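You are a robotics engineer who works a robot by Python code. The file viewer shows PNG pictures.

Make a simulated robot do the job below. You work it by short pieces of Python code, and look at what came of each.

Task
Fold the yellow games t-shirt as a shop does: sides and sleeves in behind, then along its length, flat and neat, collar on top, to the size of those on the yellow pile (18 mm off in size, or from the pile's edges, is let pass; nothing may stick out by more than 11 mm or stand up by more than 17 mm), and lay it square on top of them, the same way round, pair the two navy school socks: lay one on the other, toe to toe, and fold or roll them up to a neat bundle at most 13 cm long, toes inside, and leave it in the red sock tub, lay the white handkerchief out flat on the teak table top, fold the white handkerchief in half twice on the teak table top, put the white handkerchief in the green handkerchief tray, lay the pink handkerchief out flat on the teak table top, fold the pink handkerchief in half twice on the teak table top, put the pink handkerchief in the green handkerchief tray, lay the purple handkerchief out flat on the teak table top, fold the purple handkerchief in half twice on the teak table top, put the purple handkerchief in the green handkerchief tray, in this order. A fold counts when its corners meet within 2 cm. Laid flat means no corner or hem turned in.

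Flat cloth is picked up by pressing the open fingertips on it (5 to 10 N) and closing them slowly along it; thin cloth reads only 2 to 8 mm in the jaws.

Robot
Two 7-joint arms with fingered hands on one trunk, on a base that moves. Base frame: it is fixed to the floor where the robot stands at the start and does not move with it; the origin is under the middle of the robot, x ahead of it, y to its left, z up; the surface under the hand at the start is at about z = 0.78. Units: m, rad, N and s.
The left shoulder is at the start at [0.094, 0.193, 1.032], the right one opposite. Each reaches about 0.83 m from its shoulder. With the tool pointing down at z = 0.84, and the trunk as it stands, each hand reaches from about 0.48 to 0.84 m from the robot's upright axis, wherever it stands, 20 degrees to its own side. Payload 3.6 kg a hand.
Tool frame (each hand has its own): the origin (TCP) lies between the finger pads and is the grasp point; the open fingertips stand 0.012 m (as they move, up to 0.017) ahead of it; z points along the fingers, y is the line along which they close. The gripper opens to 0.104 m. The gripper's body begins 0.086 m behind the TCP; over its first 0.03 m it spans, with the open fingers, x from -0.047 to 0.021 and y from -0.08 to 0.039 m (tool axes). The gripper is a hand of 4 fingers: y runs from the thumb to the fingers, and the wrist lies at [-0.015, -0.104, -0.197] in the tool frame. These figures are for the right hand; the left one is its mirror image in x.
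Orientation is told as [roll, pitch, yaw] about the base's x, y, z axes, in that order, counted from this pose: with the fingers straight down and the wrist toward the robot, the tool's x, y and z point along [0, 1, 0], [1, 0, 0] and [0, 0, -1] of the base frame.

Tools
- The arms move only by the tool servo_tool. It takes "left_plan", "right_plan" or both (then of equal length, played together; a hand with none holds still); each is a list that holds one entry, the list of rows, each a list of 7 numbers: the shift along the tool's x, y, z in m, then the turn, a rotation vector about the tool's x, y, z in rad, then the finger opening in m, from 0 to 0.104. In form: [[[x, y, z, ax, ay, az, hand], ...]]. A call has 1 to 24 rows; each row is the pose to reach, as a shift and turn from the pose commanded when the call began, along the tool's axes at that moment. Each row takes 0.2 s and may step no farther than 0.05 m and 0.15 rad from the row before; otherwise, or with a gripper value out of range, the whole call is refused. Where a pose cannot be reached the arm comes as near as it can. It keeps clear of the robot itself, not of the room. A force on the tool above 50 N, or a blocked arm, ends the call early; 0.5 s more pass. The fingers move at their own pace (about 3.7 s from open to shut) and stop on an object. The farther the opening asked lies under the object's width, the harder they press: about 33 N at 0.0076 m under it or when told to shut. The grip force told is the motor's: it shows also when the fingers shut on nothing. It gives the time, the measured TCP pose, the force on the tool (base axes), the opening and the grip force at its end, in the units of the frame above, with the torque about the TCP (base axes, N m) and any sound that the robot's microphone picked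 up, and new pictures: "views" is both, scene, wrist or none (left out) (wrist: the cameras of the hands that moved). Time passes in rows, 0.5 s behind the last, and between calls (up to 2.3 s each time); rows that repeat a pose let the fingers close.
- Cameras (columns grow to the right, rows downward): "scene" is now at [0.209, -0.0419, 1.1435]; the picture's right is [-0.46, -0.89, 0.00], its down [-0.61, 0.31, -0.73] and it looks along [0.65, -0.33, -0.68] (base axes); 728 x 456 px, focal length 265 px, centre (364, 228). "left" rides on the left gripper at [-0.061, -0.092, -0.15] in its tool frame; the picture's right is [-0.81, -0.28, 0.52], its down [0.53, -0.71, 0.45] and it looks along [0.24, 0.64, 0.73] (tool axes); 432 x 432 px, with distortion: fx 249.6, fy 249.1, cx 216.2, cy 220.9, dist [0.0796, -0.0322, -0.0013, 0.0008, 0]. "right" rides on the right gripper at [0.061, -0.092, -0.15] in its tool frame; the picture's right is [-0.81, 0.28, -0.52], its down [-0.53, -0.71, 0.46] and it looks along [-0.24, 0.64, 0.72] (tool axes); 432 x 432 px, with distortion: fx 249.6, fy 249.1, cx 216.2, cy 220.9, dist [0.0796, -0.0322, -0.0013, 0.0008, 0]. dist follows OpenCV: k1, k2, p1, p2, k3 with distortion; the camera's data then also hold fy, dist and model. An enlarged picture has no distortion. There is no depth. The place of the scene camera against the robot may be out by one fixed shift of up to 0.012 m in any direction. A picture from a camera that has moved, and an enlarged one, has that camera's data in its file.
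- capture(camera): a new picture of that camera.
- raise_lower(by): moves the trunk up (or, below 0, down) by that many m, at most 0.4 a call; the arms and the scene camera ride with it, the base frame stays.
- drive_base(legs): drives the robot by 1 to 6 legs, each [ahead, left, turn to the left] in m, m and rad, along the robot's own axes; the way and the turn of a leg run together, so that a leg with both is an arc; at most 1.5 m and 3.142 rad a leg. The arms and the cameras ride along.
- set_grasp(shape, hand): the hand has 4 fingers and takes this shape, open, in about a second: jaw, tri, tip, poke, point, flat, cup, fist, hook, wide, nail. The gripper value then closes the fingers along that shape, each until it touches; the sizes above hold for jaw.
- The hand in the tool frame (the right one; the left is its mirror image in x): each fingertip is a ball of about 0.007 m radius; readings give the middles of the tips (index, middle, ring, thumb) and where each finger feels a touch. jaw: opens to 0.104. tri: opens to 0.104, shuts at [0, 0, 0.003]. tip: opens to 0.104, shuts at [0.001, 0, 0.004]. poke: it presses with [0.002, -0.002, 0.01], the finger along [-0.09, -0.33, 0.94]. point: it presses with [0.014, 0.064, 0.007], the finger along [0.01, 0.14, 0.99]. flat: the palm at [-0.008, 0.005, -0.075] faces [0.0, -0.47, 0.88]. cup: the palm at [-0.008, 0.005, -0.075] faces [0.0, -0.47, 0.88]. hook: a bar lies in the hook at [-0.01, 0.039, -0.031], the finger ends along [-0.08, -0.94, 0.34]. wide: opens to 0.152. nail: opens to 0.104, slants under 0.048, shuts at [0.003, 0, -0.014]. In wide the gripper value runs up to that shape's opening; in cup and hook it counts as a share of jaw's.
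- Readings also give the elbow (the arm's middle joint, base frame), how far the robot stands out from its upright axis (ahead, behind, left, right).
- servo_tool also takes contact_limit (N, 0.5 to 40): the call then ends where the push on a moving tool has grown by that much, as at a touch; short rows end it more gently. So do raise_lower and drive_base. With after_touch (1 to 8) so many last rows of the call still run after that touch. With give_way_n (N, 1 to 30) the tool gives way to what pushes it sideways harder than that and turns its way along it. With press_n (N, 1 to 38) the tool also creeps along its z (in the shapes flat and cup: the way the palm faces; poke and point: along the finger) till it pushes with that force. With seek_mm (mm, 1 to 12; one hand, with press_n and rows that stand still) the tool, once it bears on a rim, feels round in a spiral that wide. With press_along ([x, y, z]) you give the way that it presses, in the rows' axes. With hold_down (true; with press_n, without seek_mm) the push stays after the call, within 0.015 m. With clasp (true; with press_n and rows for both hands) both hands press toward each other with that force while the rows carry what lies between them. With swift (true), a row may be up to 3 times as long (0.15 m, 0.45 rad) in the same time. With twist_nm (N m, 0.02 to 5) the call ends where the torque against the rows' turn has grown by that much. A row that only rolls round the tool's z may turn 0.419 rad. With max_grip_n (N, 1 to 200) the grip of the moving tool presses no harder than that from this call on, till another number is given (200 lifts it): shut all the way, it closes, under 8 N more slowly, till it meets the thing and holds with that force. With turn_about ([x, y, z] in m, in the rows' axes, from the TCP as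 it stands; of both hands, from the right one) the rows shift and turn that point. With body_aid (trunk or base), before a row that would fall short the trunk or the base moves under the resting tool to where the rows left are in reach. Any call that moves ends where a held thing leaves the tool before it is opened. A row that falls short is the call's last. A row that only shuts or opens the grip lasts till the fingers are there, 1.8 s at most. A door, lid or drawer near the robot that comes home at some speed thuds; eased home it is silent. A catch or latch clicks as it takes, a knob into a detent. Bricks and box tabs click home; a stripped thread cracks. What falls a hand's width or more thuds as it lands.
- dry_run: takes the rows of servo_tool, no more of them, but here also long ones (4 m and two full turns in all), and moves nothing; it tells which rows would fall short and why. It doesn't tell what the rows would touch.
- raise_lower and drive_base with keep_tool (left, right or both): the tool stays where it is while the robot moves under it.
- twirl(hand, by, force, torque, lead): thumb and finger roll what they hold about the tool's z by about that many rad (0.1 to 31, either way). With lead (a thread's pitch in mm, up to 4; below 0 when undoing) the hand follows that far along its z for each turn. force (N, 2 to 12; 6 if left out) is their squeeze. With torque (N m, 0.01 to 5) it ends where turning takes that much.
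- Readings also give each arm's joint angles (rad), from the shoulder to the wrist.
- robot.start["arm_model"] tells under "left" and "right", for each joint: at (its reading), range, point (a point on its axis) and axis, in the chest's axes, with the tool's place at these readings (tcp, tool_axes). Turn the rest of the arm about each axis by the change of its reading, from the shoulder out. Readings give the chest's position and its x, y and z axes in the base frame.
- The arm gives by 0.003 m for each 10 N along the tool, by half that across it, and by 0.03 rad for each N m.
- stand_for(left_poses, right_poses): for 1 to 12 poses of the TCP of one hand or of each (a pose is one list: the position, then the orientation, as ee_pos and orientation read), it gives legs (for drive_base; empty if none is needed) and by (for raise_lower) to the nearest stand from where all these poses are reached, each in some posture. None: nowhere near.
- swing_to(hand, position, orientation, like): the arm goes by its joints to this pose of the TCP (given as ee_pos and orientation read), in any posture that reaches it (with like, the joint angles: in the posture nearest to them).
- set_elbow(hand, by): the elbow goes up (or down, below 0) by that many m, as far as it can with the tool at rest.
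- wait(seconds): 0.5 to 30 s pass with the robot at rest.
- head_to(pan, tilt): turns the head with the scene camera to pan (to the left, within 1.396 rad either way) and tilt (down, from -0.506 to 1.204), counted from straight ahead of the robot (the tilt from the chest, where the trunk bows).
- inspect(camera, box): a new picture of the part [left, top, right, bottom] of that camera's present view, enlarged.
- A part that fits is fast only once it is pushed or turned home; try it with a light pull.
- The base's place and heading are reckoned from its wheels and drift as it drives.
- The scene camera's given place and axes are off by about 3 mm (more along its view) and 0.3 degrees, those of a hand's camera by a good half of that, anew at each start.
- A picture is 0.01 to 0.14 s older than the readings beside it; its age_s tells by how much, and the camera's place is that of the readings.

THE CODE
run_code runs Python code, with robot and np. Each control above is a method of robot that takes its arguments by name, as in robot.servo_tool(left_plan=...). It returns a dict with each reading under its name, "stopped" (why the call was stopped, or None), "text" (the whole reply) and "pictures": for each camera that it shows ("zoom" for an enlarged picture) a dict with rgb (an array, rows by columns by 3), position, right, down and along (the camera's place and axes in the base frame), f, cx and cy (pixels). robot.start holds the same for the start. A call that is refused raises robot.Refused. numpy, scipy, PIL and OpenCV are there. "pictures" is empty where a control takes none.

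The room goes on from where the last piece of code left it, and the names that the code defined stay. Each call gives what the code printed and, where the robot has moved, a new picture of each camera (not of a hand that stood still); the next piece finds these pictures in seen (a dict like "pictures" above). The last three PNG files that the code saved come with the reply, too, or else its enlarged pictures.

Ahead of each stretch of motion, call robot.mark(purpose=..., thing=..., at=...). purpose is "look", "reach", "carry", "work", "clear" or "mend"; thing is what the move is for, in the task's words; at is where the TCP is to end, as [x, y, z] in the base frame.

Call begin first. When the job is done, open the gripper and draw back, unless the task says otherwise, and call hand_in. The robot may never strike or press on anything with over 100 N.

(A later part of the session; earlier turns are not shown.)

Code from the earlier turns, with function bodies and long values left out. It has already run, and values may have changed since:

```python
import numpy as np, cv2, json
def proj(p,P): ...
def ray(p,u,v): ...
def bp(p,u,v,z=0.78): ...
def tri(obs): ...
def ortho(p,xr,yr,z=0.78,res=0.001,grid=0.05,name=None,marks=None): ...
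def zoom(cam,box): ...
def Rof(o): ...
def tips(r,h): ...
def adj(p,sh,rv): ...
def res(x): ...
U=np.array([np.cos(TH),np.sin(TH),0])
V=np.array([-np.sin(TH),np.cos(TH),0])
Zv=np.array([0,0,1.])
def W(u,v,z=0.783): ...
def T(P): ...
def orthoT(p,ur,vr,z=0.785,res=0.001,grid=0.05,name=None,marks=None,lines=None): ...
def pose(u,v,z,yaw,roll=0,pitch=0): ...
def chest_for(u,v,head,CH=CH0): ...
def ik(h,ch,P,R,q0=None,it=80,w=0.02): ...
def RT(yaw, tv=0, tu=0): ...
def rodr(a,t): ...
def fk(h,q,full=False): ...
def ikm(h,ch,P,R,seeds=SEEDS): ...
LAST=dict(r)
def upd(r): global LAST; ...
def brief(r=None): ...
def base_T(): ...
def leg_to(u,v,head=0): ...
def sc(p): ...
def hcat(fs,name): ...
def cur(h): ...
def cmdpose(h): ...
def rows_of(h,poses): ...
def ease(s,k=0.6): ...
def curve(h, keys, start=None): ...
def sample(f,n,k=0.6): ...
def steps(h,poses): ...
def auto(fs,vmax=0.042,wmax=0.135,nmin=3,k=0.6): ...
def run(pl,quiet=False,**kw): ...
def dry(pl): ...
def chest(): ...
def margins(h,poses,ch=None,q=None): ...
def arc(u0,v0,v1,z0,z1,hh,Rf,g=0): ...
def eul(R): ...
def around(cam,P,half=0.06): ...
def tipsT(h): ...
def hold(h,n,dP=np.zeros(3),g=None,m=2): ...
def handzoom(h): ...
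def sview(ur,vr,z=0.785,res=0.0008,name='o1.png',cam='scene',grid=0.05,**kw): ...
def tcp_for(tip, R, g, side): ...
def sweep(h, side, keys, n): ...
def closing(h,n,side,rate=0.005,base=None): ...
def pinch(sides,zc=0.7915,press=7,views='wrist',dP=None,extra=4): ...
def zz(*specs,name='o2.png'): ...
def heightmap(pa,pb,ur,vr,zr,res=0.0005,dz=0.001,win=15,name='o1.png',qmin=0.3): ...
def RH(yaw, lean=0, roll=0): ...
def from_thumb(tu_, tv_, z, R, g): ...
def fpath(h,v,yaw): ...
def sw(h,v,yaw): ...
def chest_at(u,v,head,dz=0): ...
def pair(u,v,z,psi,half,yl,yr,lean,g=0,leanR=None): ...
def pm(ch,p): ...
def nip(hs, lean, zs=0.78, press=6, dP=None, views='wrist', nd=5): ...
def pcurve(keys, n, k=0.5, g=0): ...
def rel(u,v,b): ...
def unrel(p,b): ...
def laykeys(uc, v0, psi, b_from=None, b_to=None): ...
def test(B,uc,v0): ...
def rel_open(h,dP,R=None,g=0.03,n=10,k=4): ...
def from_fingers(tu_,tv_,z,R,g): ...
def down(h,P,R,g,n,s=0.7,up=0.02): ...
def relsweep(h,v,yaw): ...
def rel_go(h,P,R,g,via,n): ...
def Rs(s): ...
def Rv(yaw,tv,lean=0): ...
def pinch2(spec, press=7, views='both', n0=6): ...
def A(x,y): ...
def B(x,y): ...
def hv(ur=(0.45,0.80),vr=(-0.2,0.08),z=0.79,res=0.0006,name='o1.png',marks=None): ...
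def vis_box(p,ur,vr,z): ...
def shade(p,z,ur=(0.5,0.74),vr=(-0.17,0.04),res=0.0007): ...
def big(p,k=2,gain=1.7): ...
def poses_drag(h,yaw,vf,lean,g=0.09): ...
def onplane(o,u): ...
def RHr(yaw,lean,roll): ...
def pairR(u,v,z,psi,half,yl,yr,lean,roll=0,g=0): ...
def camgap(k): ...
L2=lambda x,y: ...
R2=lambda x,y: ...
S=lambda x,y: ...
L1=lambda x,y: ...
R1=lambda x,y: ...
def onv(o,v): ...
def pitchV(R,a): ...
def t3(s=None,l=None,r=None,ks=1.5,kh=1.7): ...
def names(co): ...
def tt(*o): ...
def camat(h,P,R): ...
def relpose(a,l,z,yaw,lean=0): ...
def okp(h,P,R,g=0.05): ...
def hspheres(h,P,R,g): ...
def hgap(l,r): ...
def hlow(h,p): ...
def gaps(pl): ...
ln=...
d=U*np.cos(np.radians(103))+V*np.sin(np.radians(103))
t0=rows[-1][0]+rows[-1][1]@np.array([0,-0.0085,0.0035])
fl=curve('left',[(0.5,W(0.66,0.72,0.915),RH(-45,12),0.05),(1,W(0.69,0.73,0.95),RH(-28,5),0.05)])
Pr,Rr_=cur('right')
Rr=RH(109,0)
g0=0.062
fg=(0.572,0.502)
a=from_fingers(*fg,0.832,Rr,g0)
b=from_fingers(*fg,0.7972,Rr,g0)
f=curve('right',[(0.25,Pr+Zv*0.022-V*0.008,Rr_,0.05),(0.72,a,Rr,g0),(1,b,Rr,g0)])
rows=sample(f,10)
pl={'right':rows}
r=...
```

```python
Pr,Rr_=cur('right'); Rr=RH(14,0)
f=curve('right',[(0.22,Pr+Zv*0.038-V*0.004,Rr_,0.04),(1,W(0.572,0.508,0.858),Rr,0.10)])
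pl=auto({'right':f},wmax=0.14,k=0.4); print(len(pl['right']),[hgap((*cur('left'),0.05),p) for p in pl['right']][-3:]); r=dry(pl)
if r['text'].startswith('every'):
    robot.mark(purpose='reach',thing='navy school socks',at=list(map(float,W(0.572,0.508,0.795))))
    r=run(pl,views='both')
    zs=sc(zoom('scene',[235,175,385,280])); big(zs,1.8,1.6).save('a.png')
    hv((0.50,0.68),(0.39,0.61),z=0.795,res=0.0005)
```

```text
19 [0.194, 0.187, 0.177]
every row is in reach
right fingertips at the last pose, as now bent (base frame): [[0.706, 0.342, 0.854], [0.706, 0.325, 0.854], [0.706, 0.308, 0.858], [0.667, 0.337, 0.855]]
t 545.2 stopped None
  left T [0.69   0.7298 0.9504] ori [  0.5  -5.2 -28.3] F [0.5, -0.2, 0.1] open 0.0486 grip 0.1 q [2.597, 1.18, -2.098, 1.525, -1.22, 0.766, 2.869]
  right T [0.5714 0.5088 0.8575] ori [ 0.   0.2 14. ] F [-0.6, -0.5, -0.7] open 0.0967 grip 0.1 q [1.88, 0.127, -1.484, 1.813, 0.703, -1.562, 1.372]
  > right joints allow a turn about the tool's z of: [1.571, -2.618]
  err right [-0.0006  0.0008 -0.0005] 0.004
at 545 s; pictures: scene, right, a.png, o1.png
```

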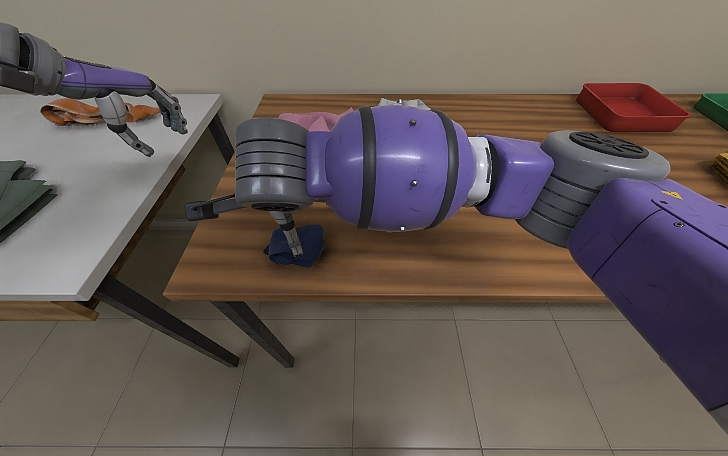

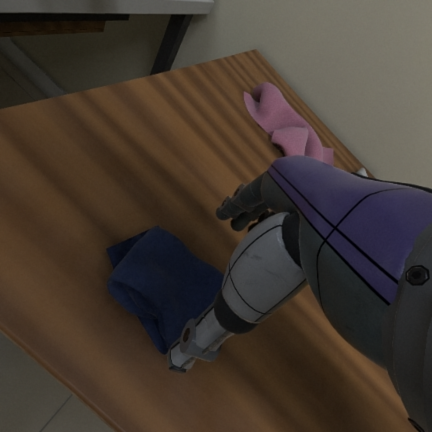

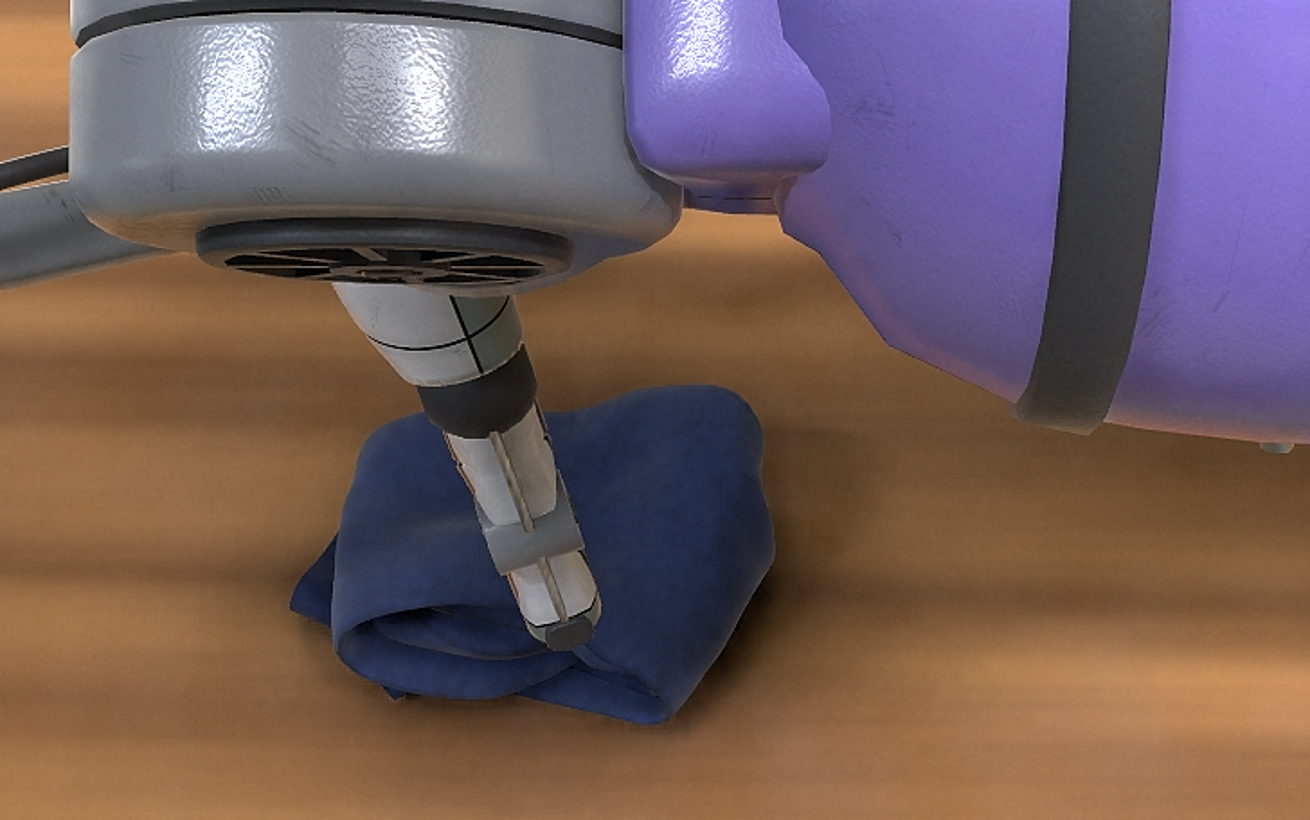

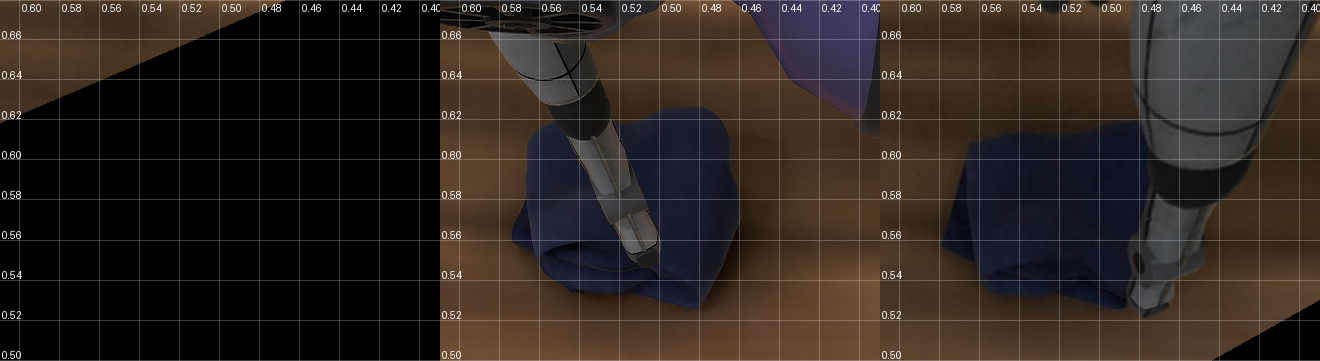

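```python
Rr=RH(6,0); G=W(0.570,0.523,0.7925)
rows=sample(curve('right',[(0.5,G+Zv*0.03,Rr,0.092),(1,G,Rr,0.088)]),5)
rows+=[(G,Rr,g) for g in list(np.arange(0.082,0.033,-0.006))+[0.034]]
robot.mark(purpose='reach',thing='navy school socks',at=list(map(float,G)))
r=run({'right':rows},views='both')
print(np.round(tipsT('right'),4))
zs=sc(zoom('scene',[235,175,385,280])); big(zs,1.8,1.6).save('a.png')
zr=zoom('right',[90,160,290,360]); big(zr,1.8,2.2).save('b.png')
```

```text
t 552.5 stopped None
  left T [0.6899 0.73   0.9502] ori [  0.5  -5.2 -28.2] F [0.3, 0.0, 0.1] open 0.0486 grip 0.1 q [2.595, 1.18, -2.098, 1.525, -1.22, 0.764, 2.868]
  right T [0.5706 0.5228 0.7925] ori [-0.2 -0.1  5.9] F [-0.9, -0.5, -0.6] open 0.0226 grip 2.0 q [1.773, 0.042, -1.583, 1.682, 0.564, -1.557, 1.525]
  > right joints allow a turn about the tool's z of: [1.222, -2.618]
  err right [ 0.0006 -0.0002  0.    ] 0.005
[[0.5866 0.5302 0.79  ]
 [0.5913 0.514  0.7888]
 [0.5889 0.4979 0.7931]
 [0.5566 0.5218 0.791 ]]
at 553 s; pictures: scene, right, a.png, b.png
```

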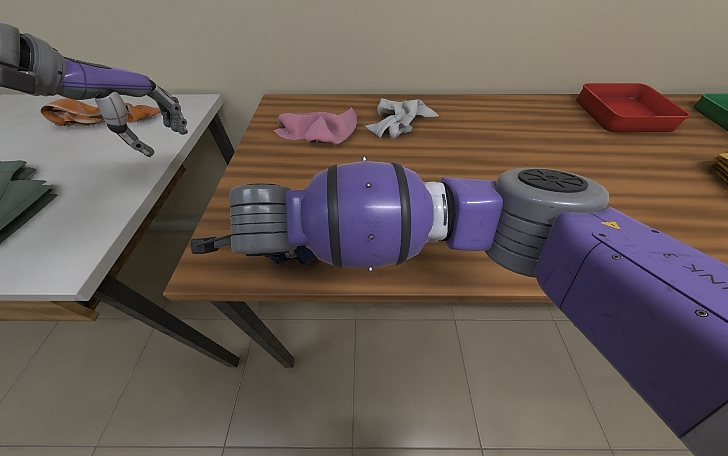

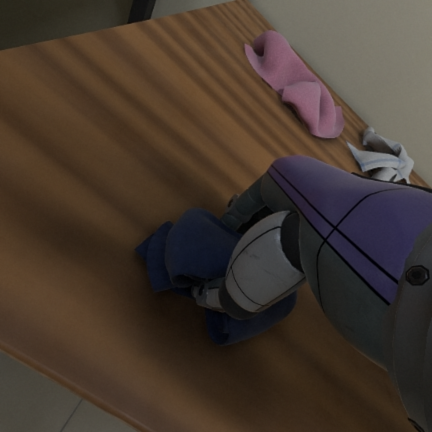

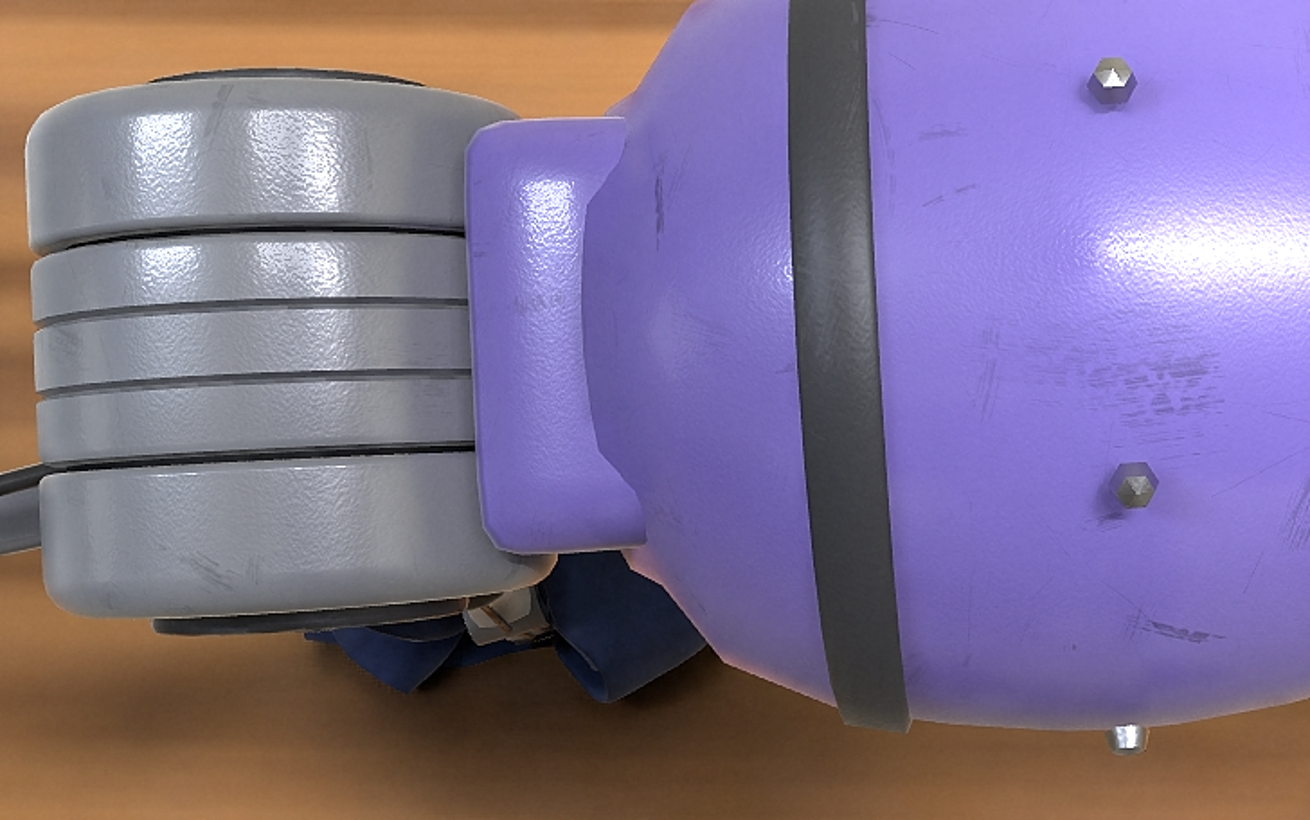

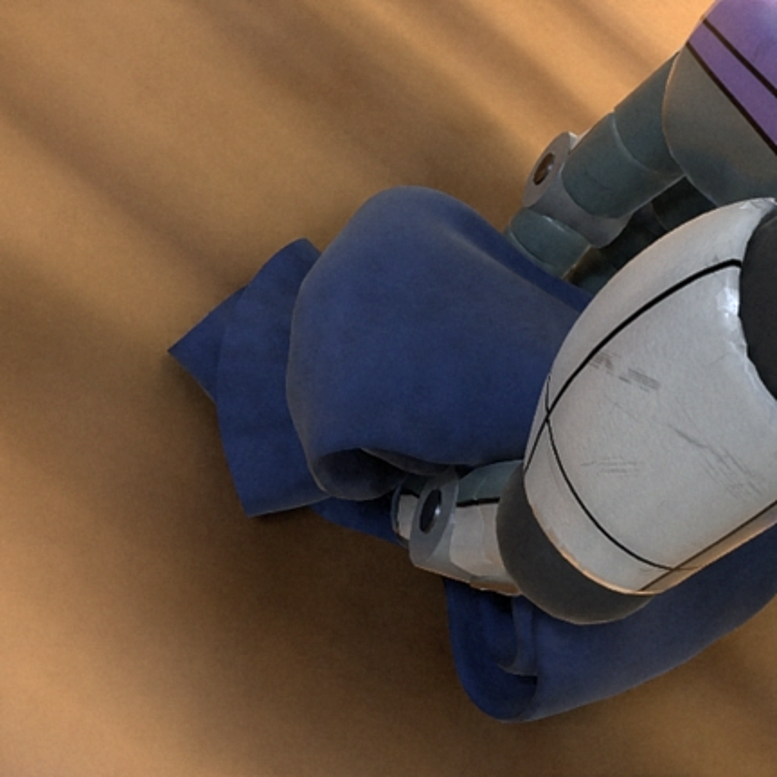

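```python
robot.mark(purpose='carry',thing='navy school socks',at=list(map(float,G+Zv*0.04)))
r=run({'right':[(G+Zv*z_,Rr,0.022) for z_ in (0.004,0.012,0.022,0.032,0.04)]},views='both',max_grip_n=8)
zs=sc(zoom('scene',[235,185,385,290])); big(zs,1.8,1.8).save('a.png')
zr=zoom('right',[90,160,290,360]); big(zr,1.8,2.4).save('b.png')
```

```text
t 554.5 stopped None
  left T [0.6899 0.73   0.9502] ori [  0.5  -5.2 -28.2] F [0.4, -0.1, 0.2] open 0.0486 grip 0.1 q [2.595, 1.18, -2.098, 1.525, -1.22, 0.764, 2.868]
  right T [0.5696 0.5224 0.8325] ori [-0.2 -0.1  5.9] F [-0.7, -0.3, -0.8] open 0.0223 grip 0.1 q [1.822, 0.04, -1.513, 1.73, 0.62, -1.634, 1.499]
  > right joints allow a turn about the tool's z of: [1.222, -2.618]
  err right [-0.0004 -0.0006  0.    ] 0.005
at 555 s; pictures: scene, right, a.png, b.png
```

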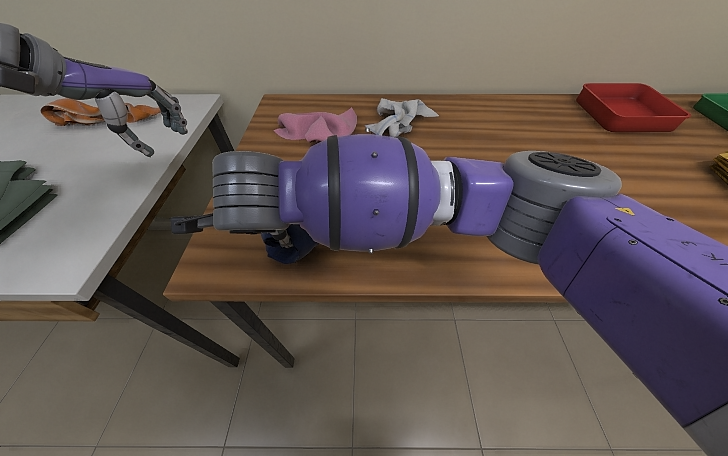

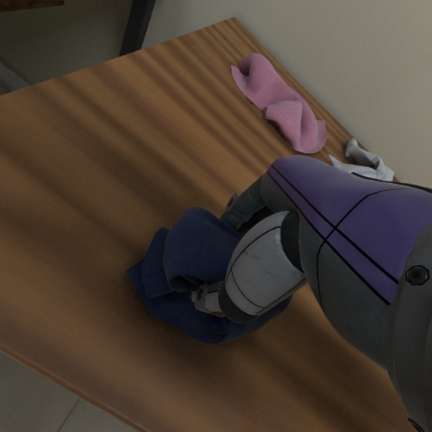

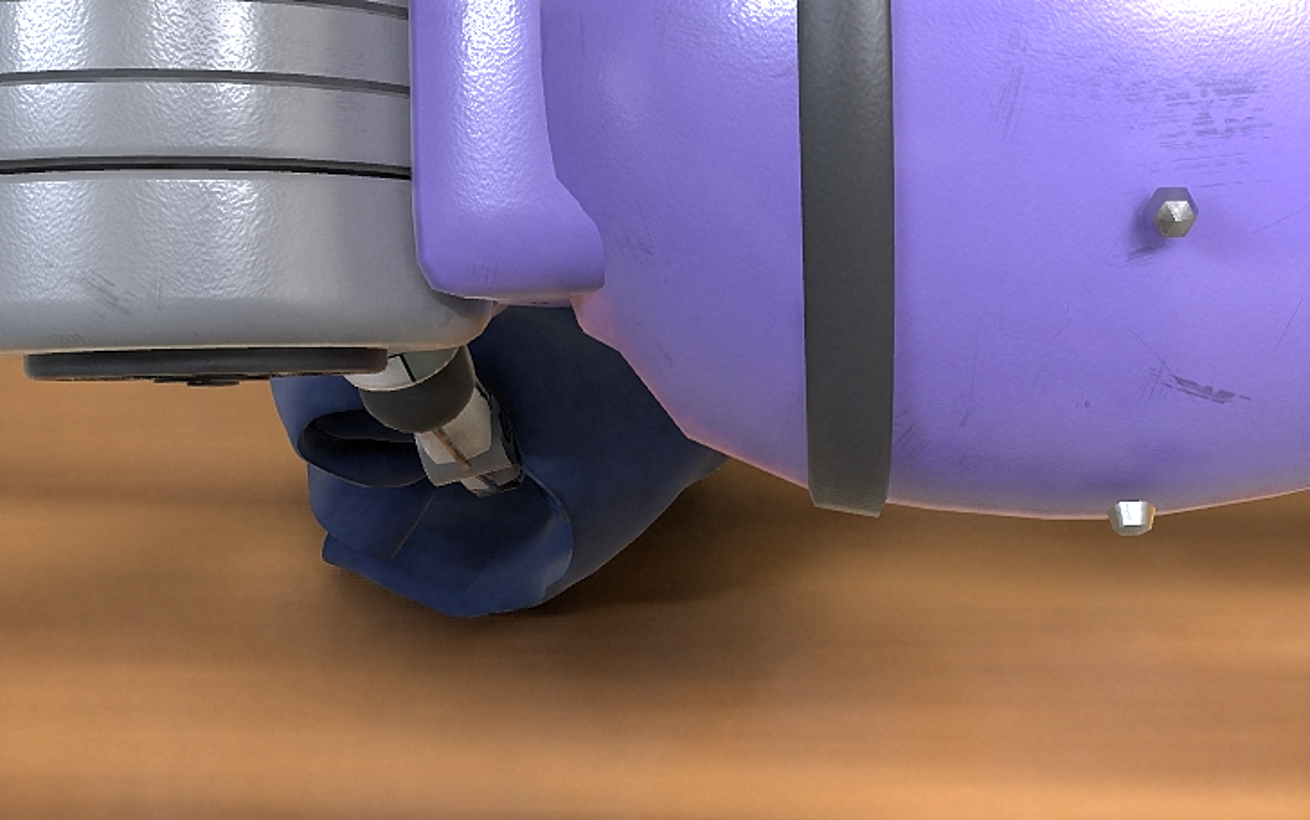

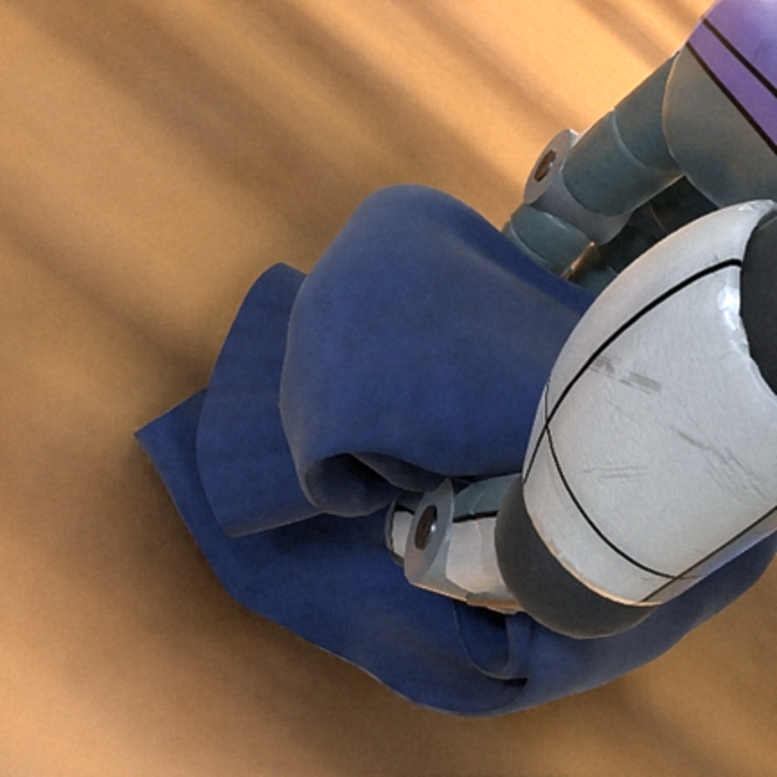

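```python
G=W(0.573,0.519,0.7925)
robot.mark(purpose='mend',thing='navy school socks',at=list(map(float,G)))
rows=[(W(0.570,0.521,0.822),Rr,0.022),(W(0.571,0.520,0.808),Rr,0.022),(W(0.572,0.519,0.798),Rr,0.022),(G+Zv*0.003,Rr,0.03),(G+Zv*0.003,Rr,0.04),(G+Zv*0.003,Rr,0.05),(G+Zv*0.003,Rr,0.056),(G+Zv*0.001,Rr,0.056)]
r=run({'right':rows},views='wrist',max_grip_n=15)
print(np.round(tipsT('right'),4))
zs=sc(zoom('scene',[235,185,385,290])); big(zs,1.8,1.8).save('a.png')
zr=zoom('right',[90,160,290,360]); big(zr,1.8,2.4).save('b.png')
```

```text
t 557.4 stopped None
  left T [0.6899 0.73   0.9502] ori [  0.5  -5.2 -28.2] F [0.2, 0.0, 0.2] open 0.0486 grip 0.1 q [2.599, 1.18, -2.096, 1.525, -1.22, 0.766, 2.869]
  right T [0.573  0.5198 0.7934] ori [ 0.3 -0.1  5.9] F [-0.9, -0.5, -0.4] open 0.0546 grip 0.0 q [1.775, 0.056, -1.576, 1.693, 0.564, -1.55, 1.524]
  > right joints allow a turn about the tool's z of: [1.222, -2.618]
  err right [ 0.      0.0008 -0.0001] 0.006
[[0.6078 0.5294 0.7888]
 [0.6088 0.5132 0.7892]
 [0.611  0.497  0.7936]
 [0.5367 0.5167 0.7901]]
at 557 s; pictures: scene, right, a.png, b.png
```

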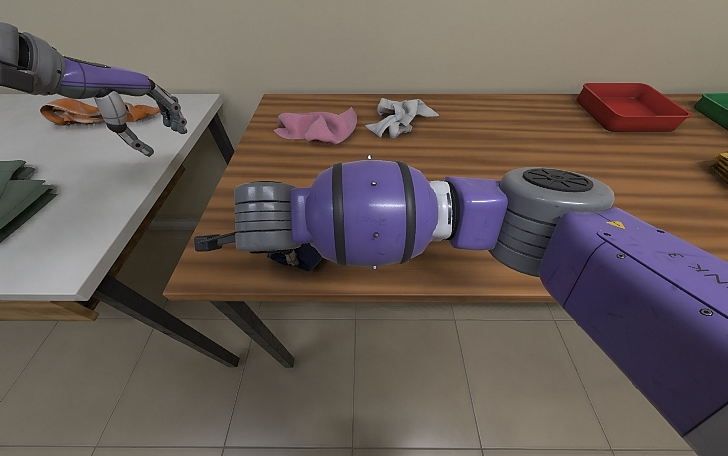

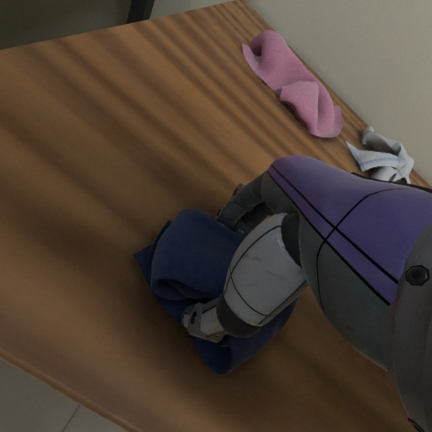

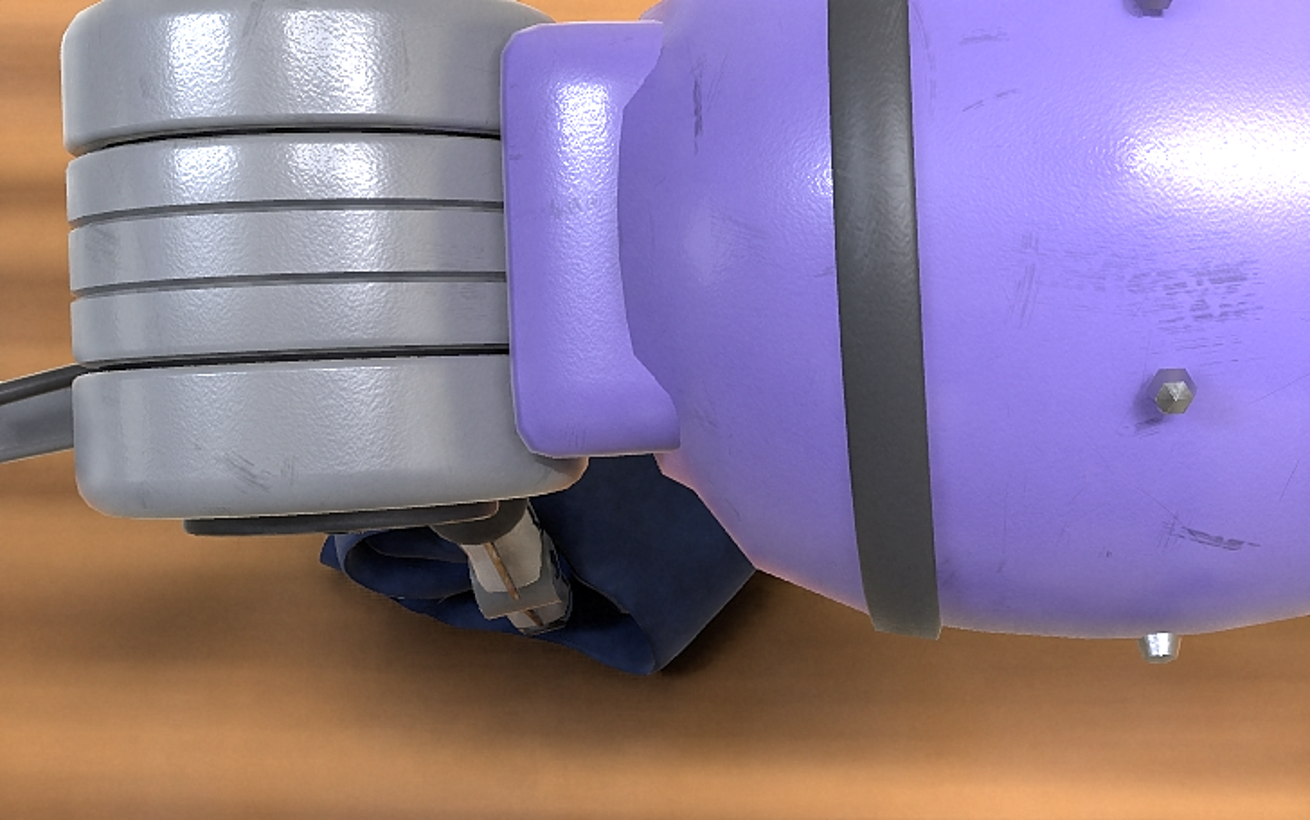

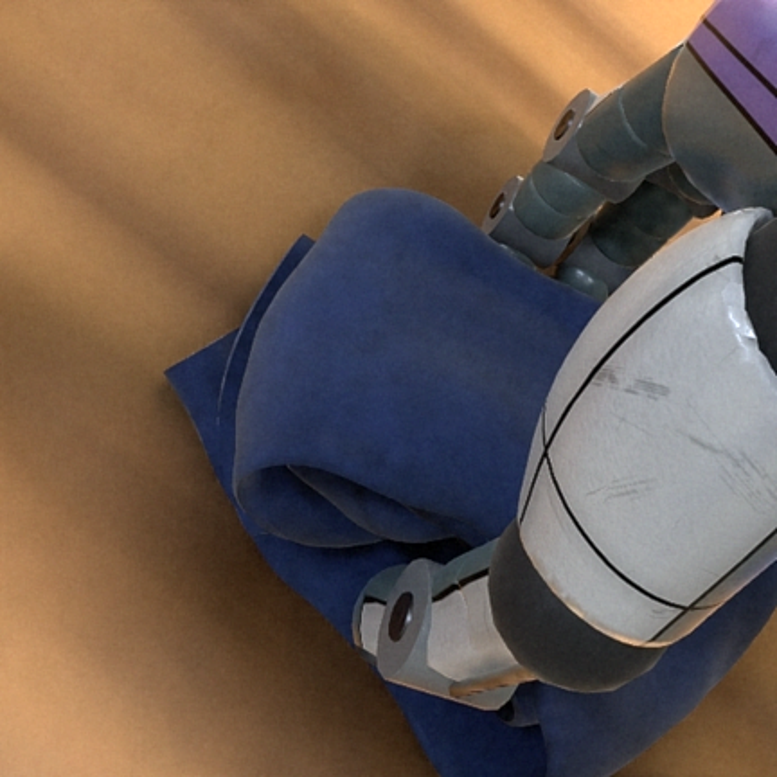

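```python
robot.mark(purpose='reach',thing='navy school socks',at=list(map(float,G)))
G=W(0.574,0.520,0.7905)
rows=[(G+Zv*0.001,Rr,0.054),(G,Rr,0.054),(G,Rr,0.054)]+[(G,Rr,0.0)]*9
r=run({'right':rows},views='wrist',press_n=6,max_grip_n=20)
print(np.round(tipsT('right'),4))
zs=sc(zoom('scene',[235,185,385,290])); big(zs,1.8,1.8).save('a.png')
zr=zoom('right',[90,160,290,360]); big(zr,1.8,2.4).save('b.png')
```

```text
t 562.4 stopped None
  left T [0.6894 0.7299 0.9506] ori [  0.5  -5.2 -28.2] F [0.2, -0.3, 0.1] open 0.0486 grip 0.1 q [2.599, 1.18, -2.096, 1.525, -1.22, 0.766, 2.869]
  right T [0.5746 0.5205 0.7927] ori [0.3 0.1 6.2] F [-0.9, -0.2, 7.0] open 0.0 grip 19.7 q [1.772, 0.054, -1.571, 1.681, 0.567, -1.541, 1.508]
  > right_touch: [-, [-0.0063, -0.0007, 0.0126], -, -]
  > right joints allow a turn about the tool's z of: [1.222, -2.618]
  err right [0.0006 0.0005 0.0022] 0.006
[[0.5757 0.5262 0.7878]
 [0.5777 0.5099 0.7873]
 [0.5778 0.4934 0.7918]
 [0.5596 0.5181 0.7896]]
at 563 s; pictures: scene, right, a.png, b.png
```

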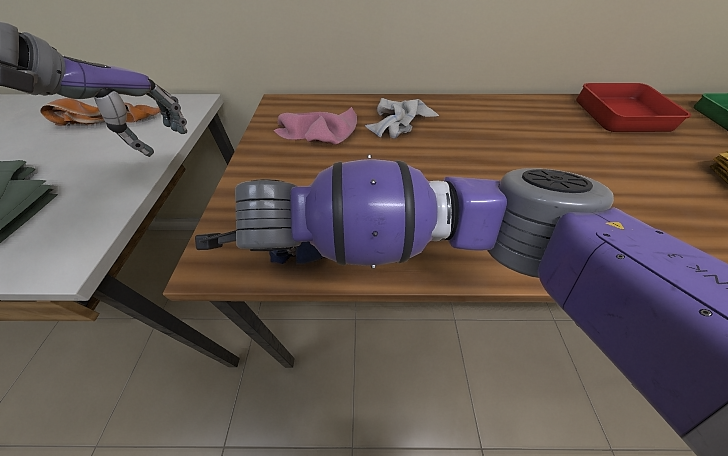

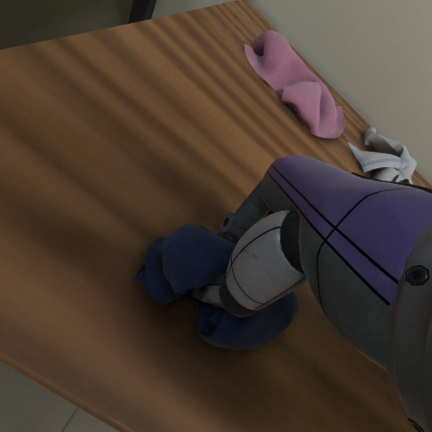

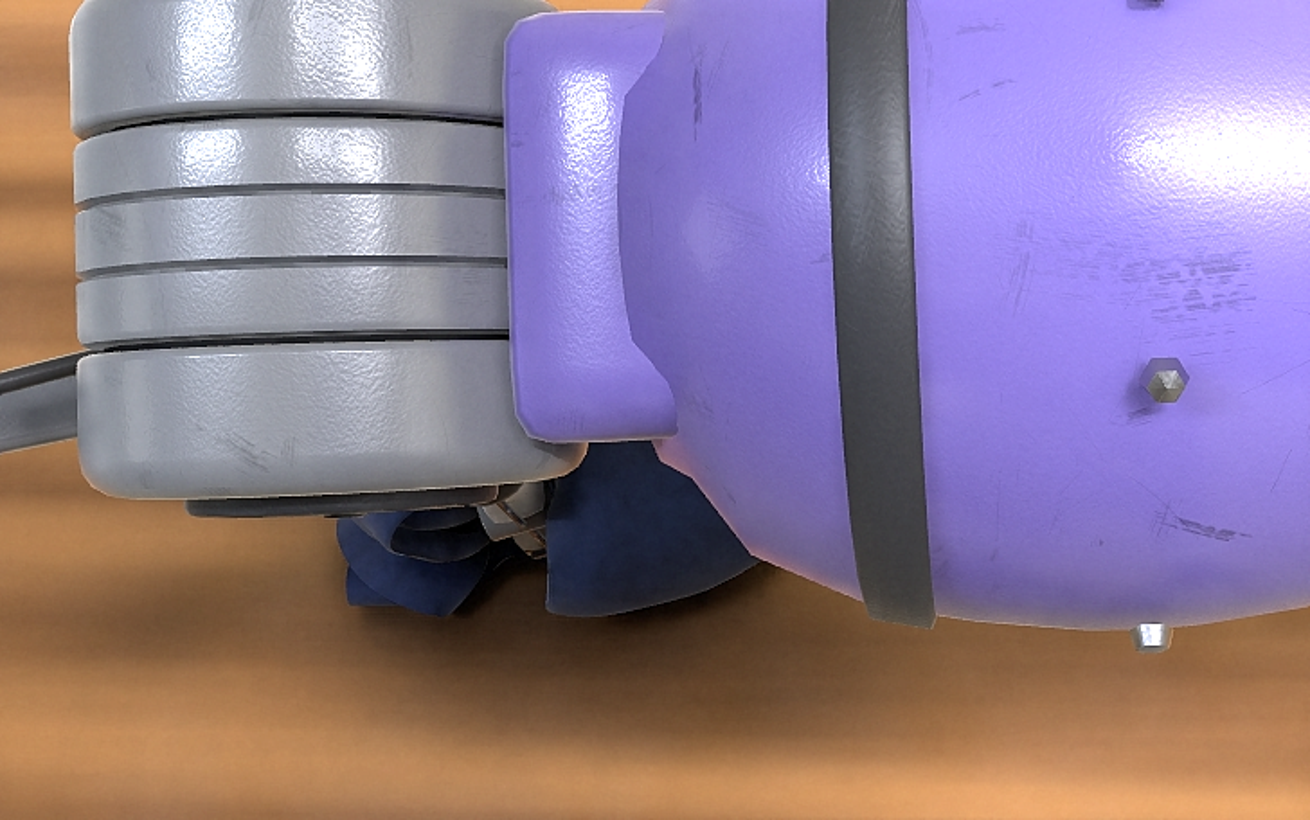

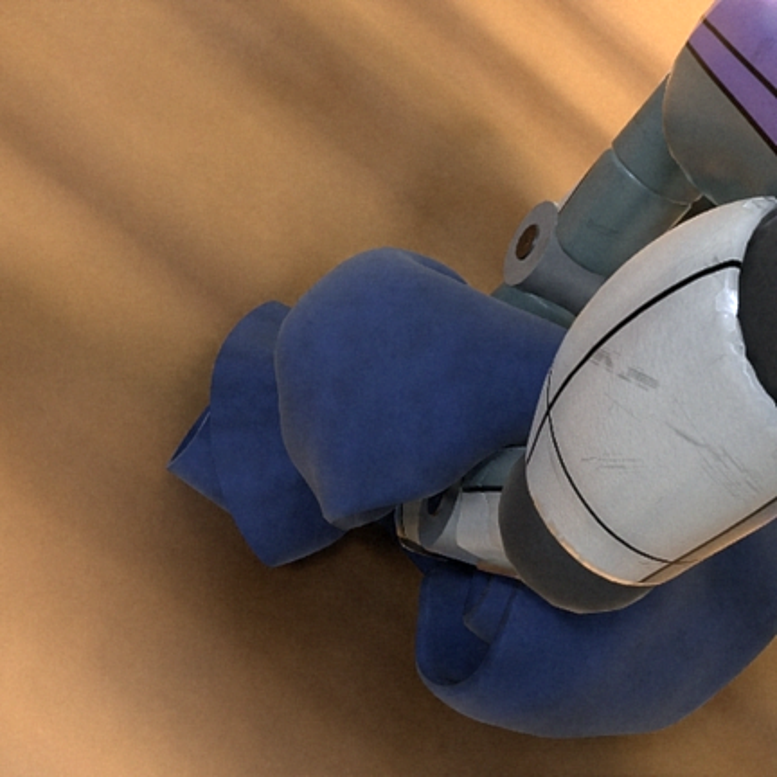

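```python
tr,Rr=relpose(0.62,-0.19,0.93,6,8)
Pr,Rr_=cur('right')
f=curve('right',[(0.25,Pr+Zv*0.06+U*0.01-V*0.01,Rr_,0.0),(1,tr,Rr,0.0)])
pl=auto({'right':f},vmax=0.04)
r=dry(pl)
if r['text'].startswith('every'):
    robot.mark(purpose='carry',thing='navy school socks',at=list(map(float,W(1.05,-0.40,0.81))))
    r=run(pl,views='both')
    zr=zoom('right',[90,160,330,400]); big(zr,1.8,2.0).save('b.png')
    zs=sc(zoom('scene',[420,60,728,250])); big(zs,1.8,1.4).save('a.png')
```

```text
every row is in reach
right fingertips at the last pose, as now bent (base frame): [[0.732, -0.001, 0.927], [0.73, -0.017, 0.926], [0.724, -0.033, 0.93], [0.715, -0.004, 0.926]]
t 566.7 stopped None
  left T [0.69   0.7301 0.9502] ori [  0.5  -5.2 -28.2] F [0.2, -0.2, 0.1] open 0.0486 grip 0.0 q [2.599, 1.18, -2.098, 1.525, -1.22, 0.766, 2.869]
  right T [0.7043 0.19   0.9305] ori [-0.5 -8.1  5.2] F [-0.7, 0.0, -1.0] open 0.0 grip 20.0 q [1.913, 0.915, -1.262, 1.838, 0.894, -1.189, 0.859]
  > right joints allow a turn about the tool's z of: [2.793, -2.269]
  err right [-0.0005 -0.0002  0.0005] 0.01
at 567 s; pictures: scene, right, b.png, a.png
```

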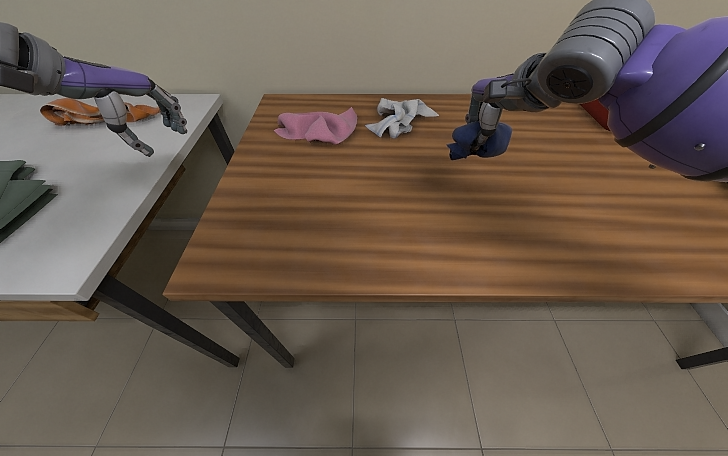

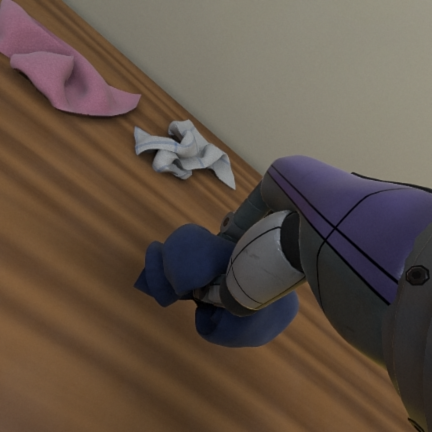

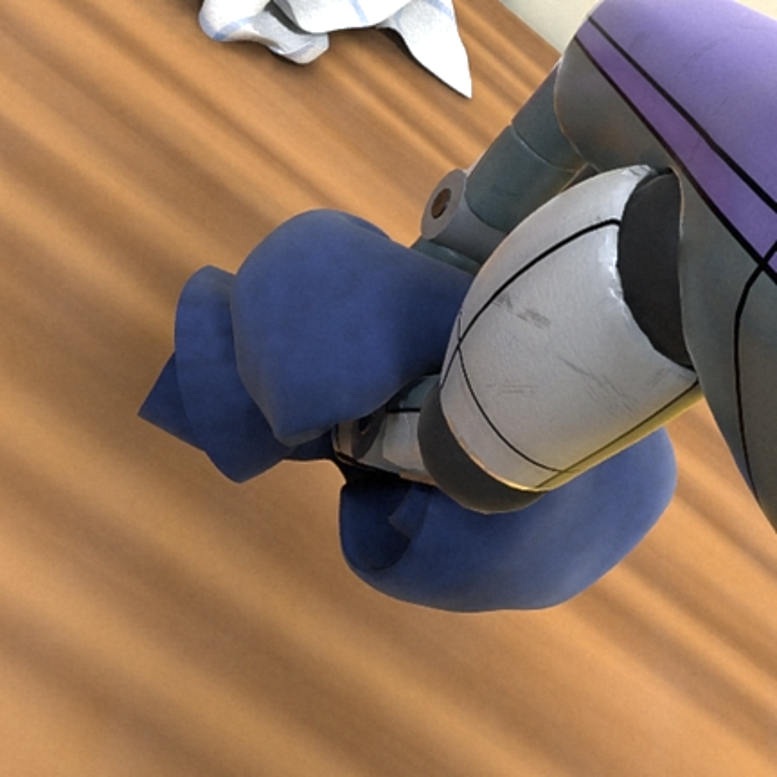

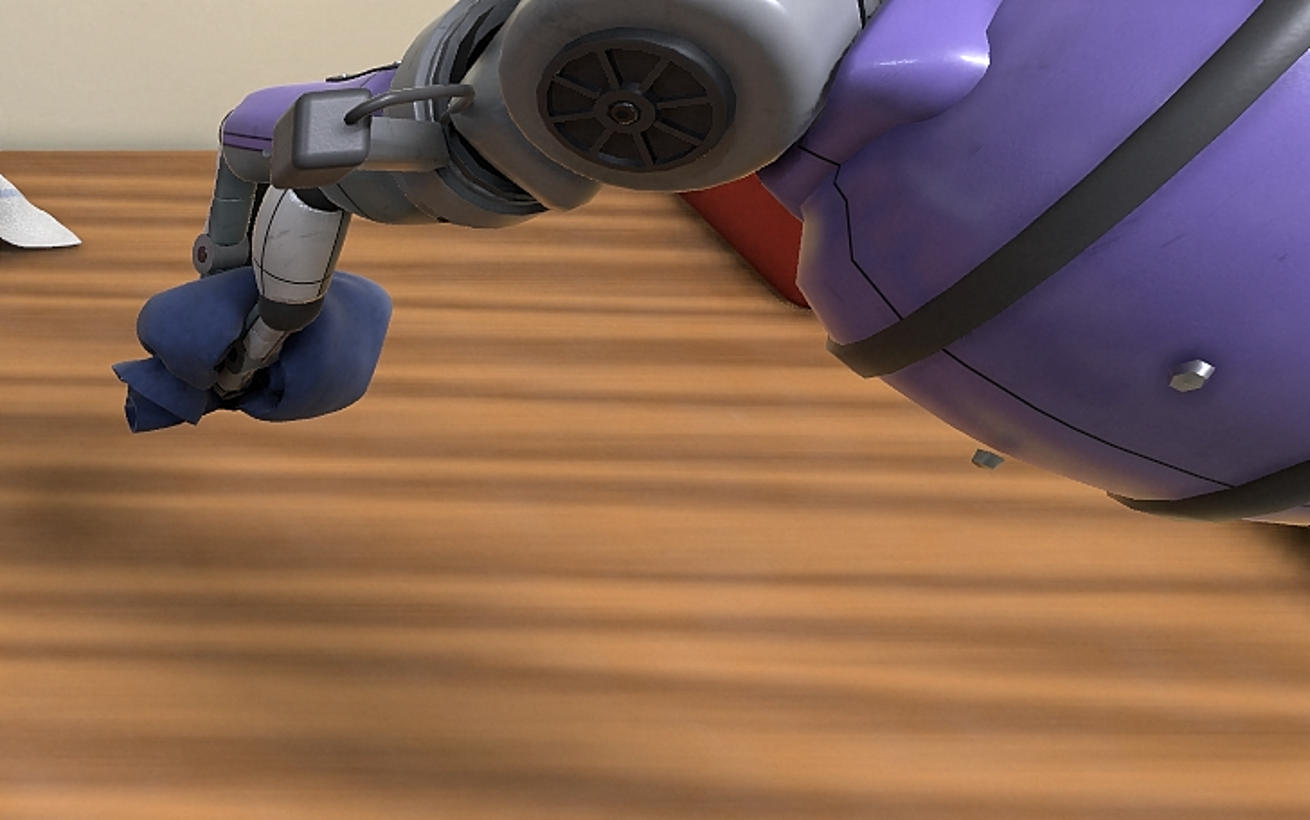

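```python
robot.mark(purpose='carry',thing='navy school socks',at=list(map(float,W(0.87,-0.41,0.93))))
r=upd(robot.drive_base(legs=[leg_to(0.25,-0.24,-1)])); brief(r); print(base_T(),LAST['stands out'])
hv((0.90,1.22),(-0.58,-0.22),z=0.84,res=0.0007)
```

```text
t 572.7 stopped None
  left T [0.8544 0.1087 0.95  ] ori [  0.5  -5.2 -29.1] F [0.1, 0.1, -0.1] open 0.0486 grip 0.0 q [2.599, 1.18, -2.098, 1.525, -1.22, 0.766, 2.869]
  right T [ 0.8602 -0.4315  0.9302] ori [-0.5 -8.1  4.4] F [-0.6, -0.3, -0.7] open 0.0 grip 19.9 q [1.913, 0.915, -1.264, 1.838, 0.892, -1.189, 0.86]
(np.float64(0.24553529625690618), np.float64(-0.2212198641443244), np.float64(-1.817916971977026)) [0.67, 0.28, 0.54, 0.5]
at 573 s; pictures: scene, right, left, o1.png
```

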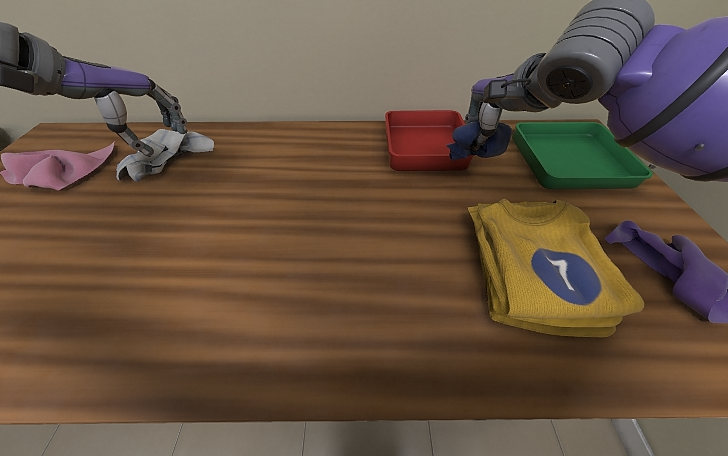

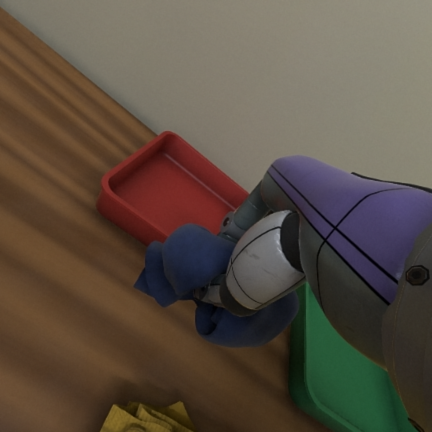

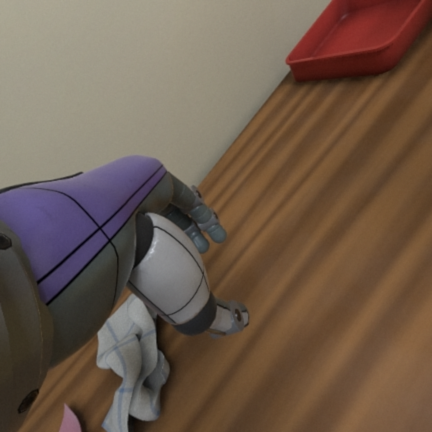

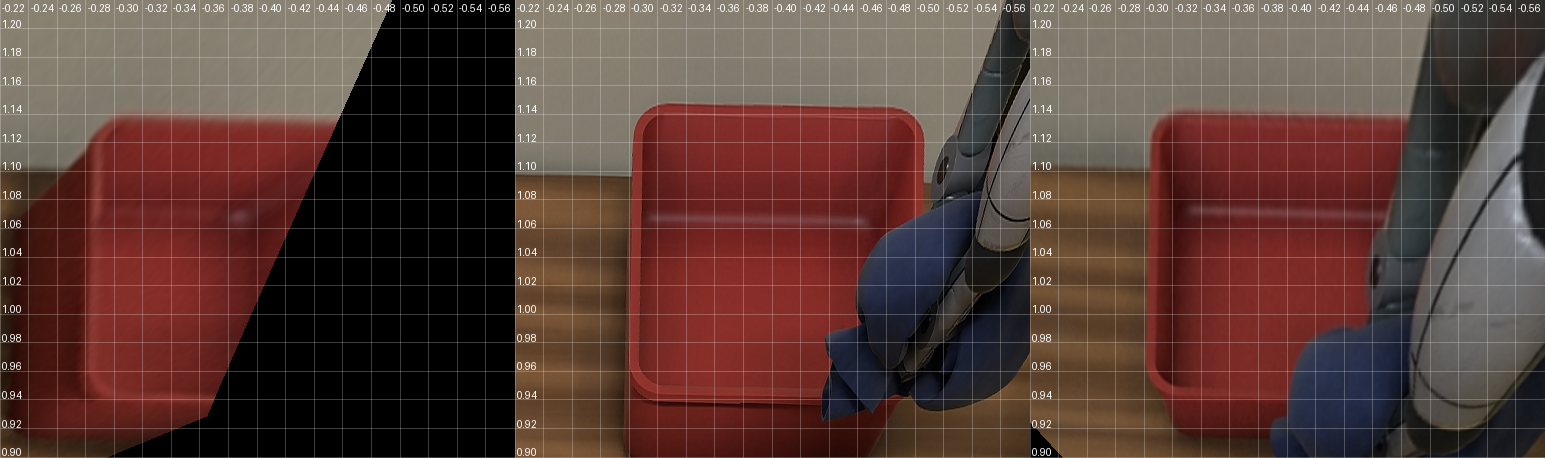

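```python
def rimgap(h,p,u0,z0):
    A,ra=hspheres(h,*p); Tt=np.array([T(a) for a in A]); return round(float((np.hypot(Tt[:,0]-u0,Tt[:,2]-z0)-ra).min()),3)
for u_ in (1.03,1.045,1.06):
    print(u_,[(ln,okp('right',W(u_,-0.402,0.799),RH(2,ln)),rimgap('right',(W(u_,-0.402,0.799),RH(2,ln),0.06),0.956,0.836)) for ln in (0,6,12,18)])
```

```text
1.03 [(0, False, 0.007), (6, True, 0.0), (12, True, -0.005), (18, True, -0.008)]
1.045 [(0, False, 0.021), (6, False, 0.015), (12, True, 0.01), (18, True, 0.007)]
1.06 [(0, False, 0.036), (6, False, 0.03), (12, False, 0.025), (18, True, 0.021)]
at 573 s; pictures: scene
```

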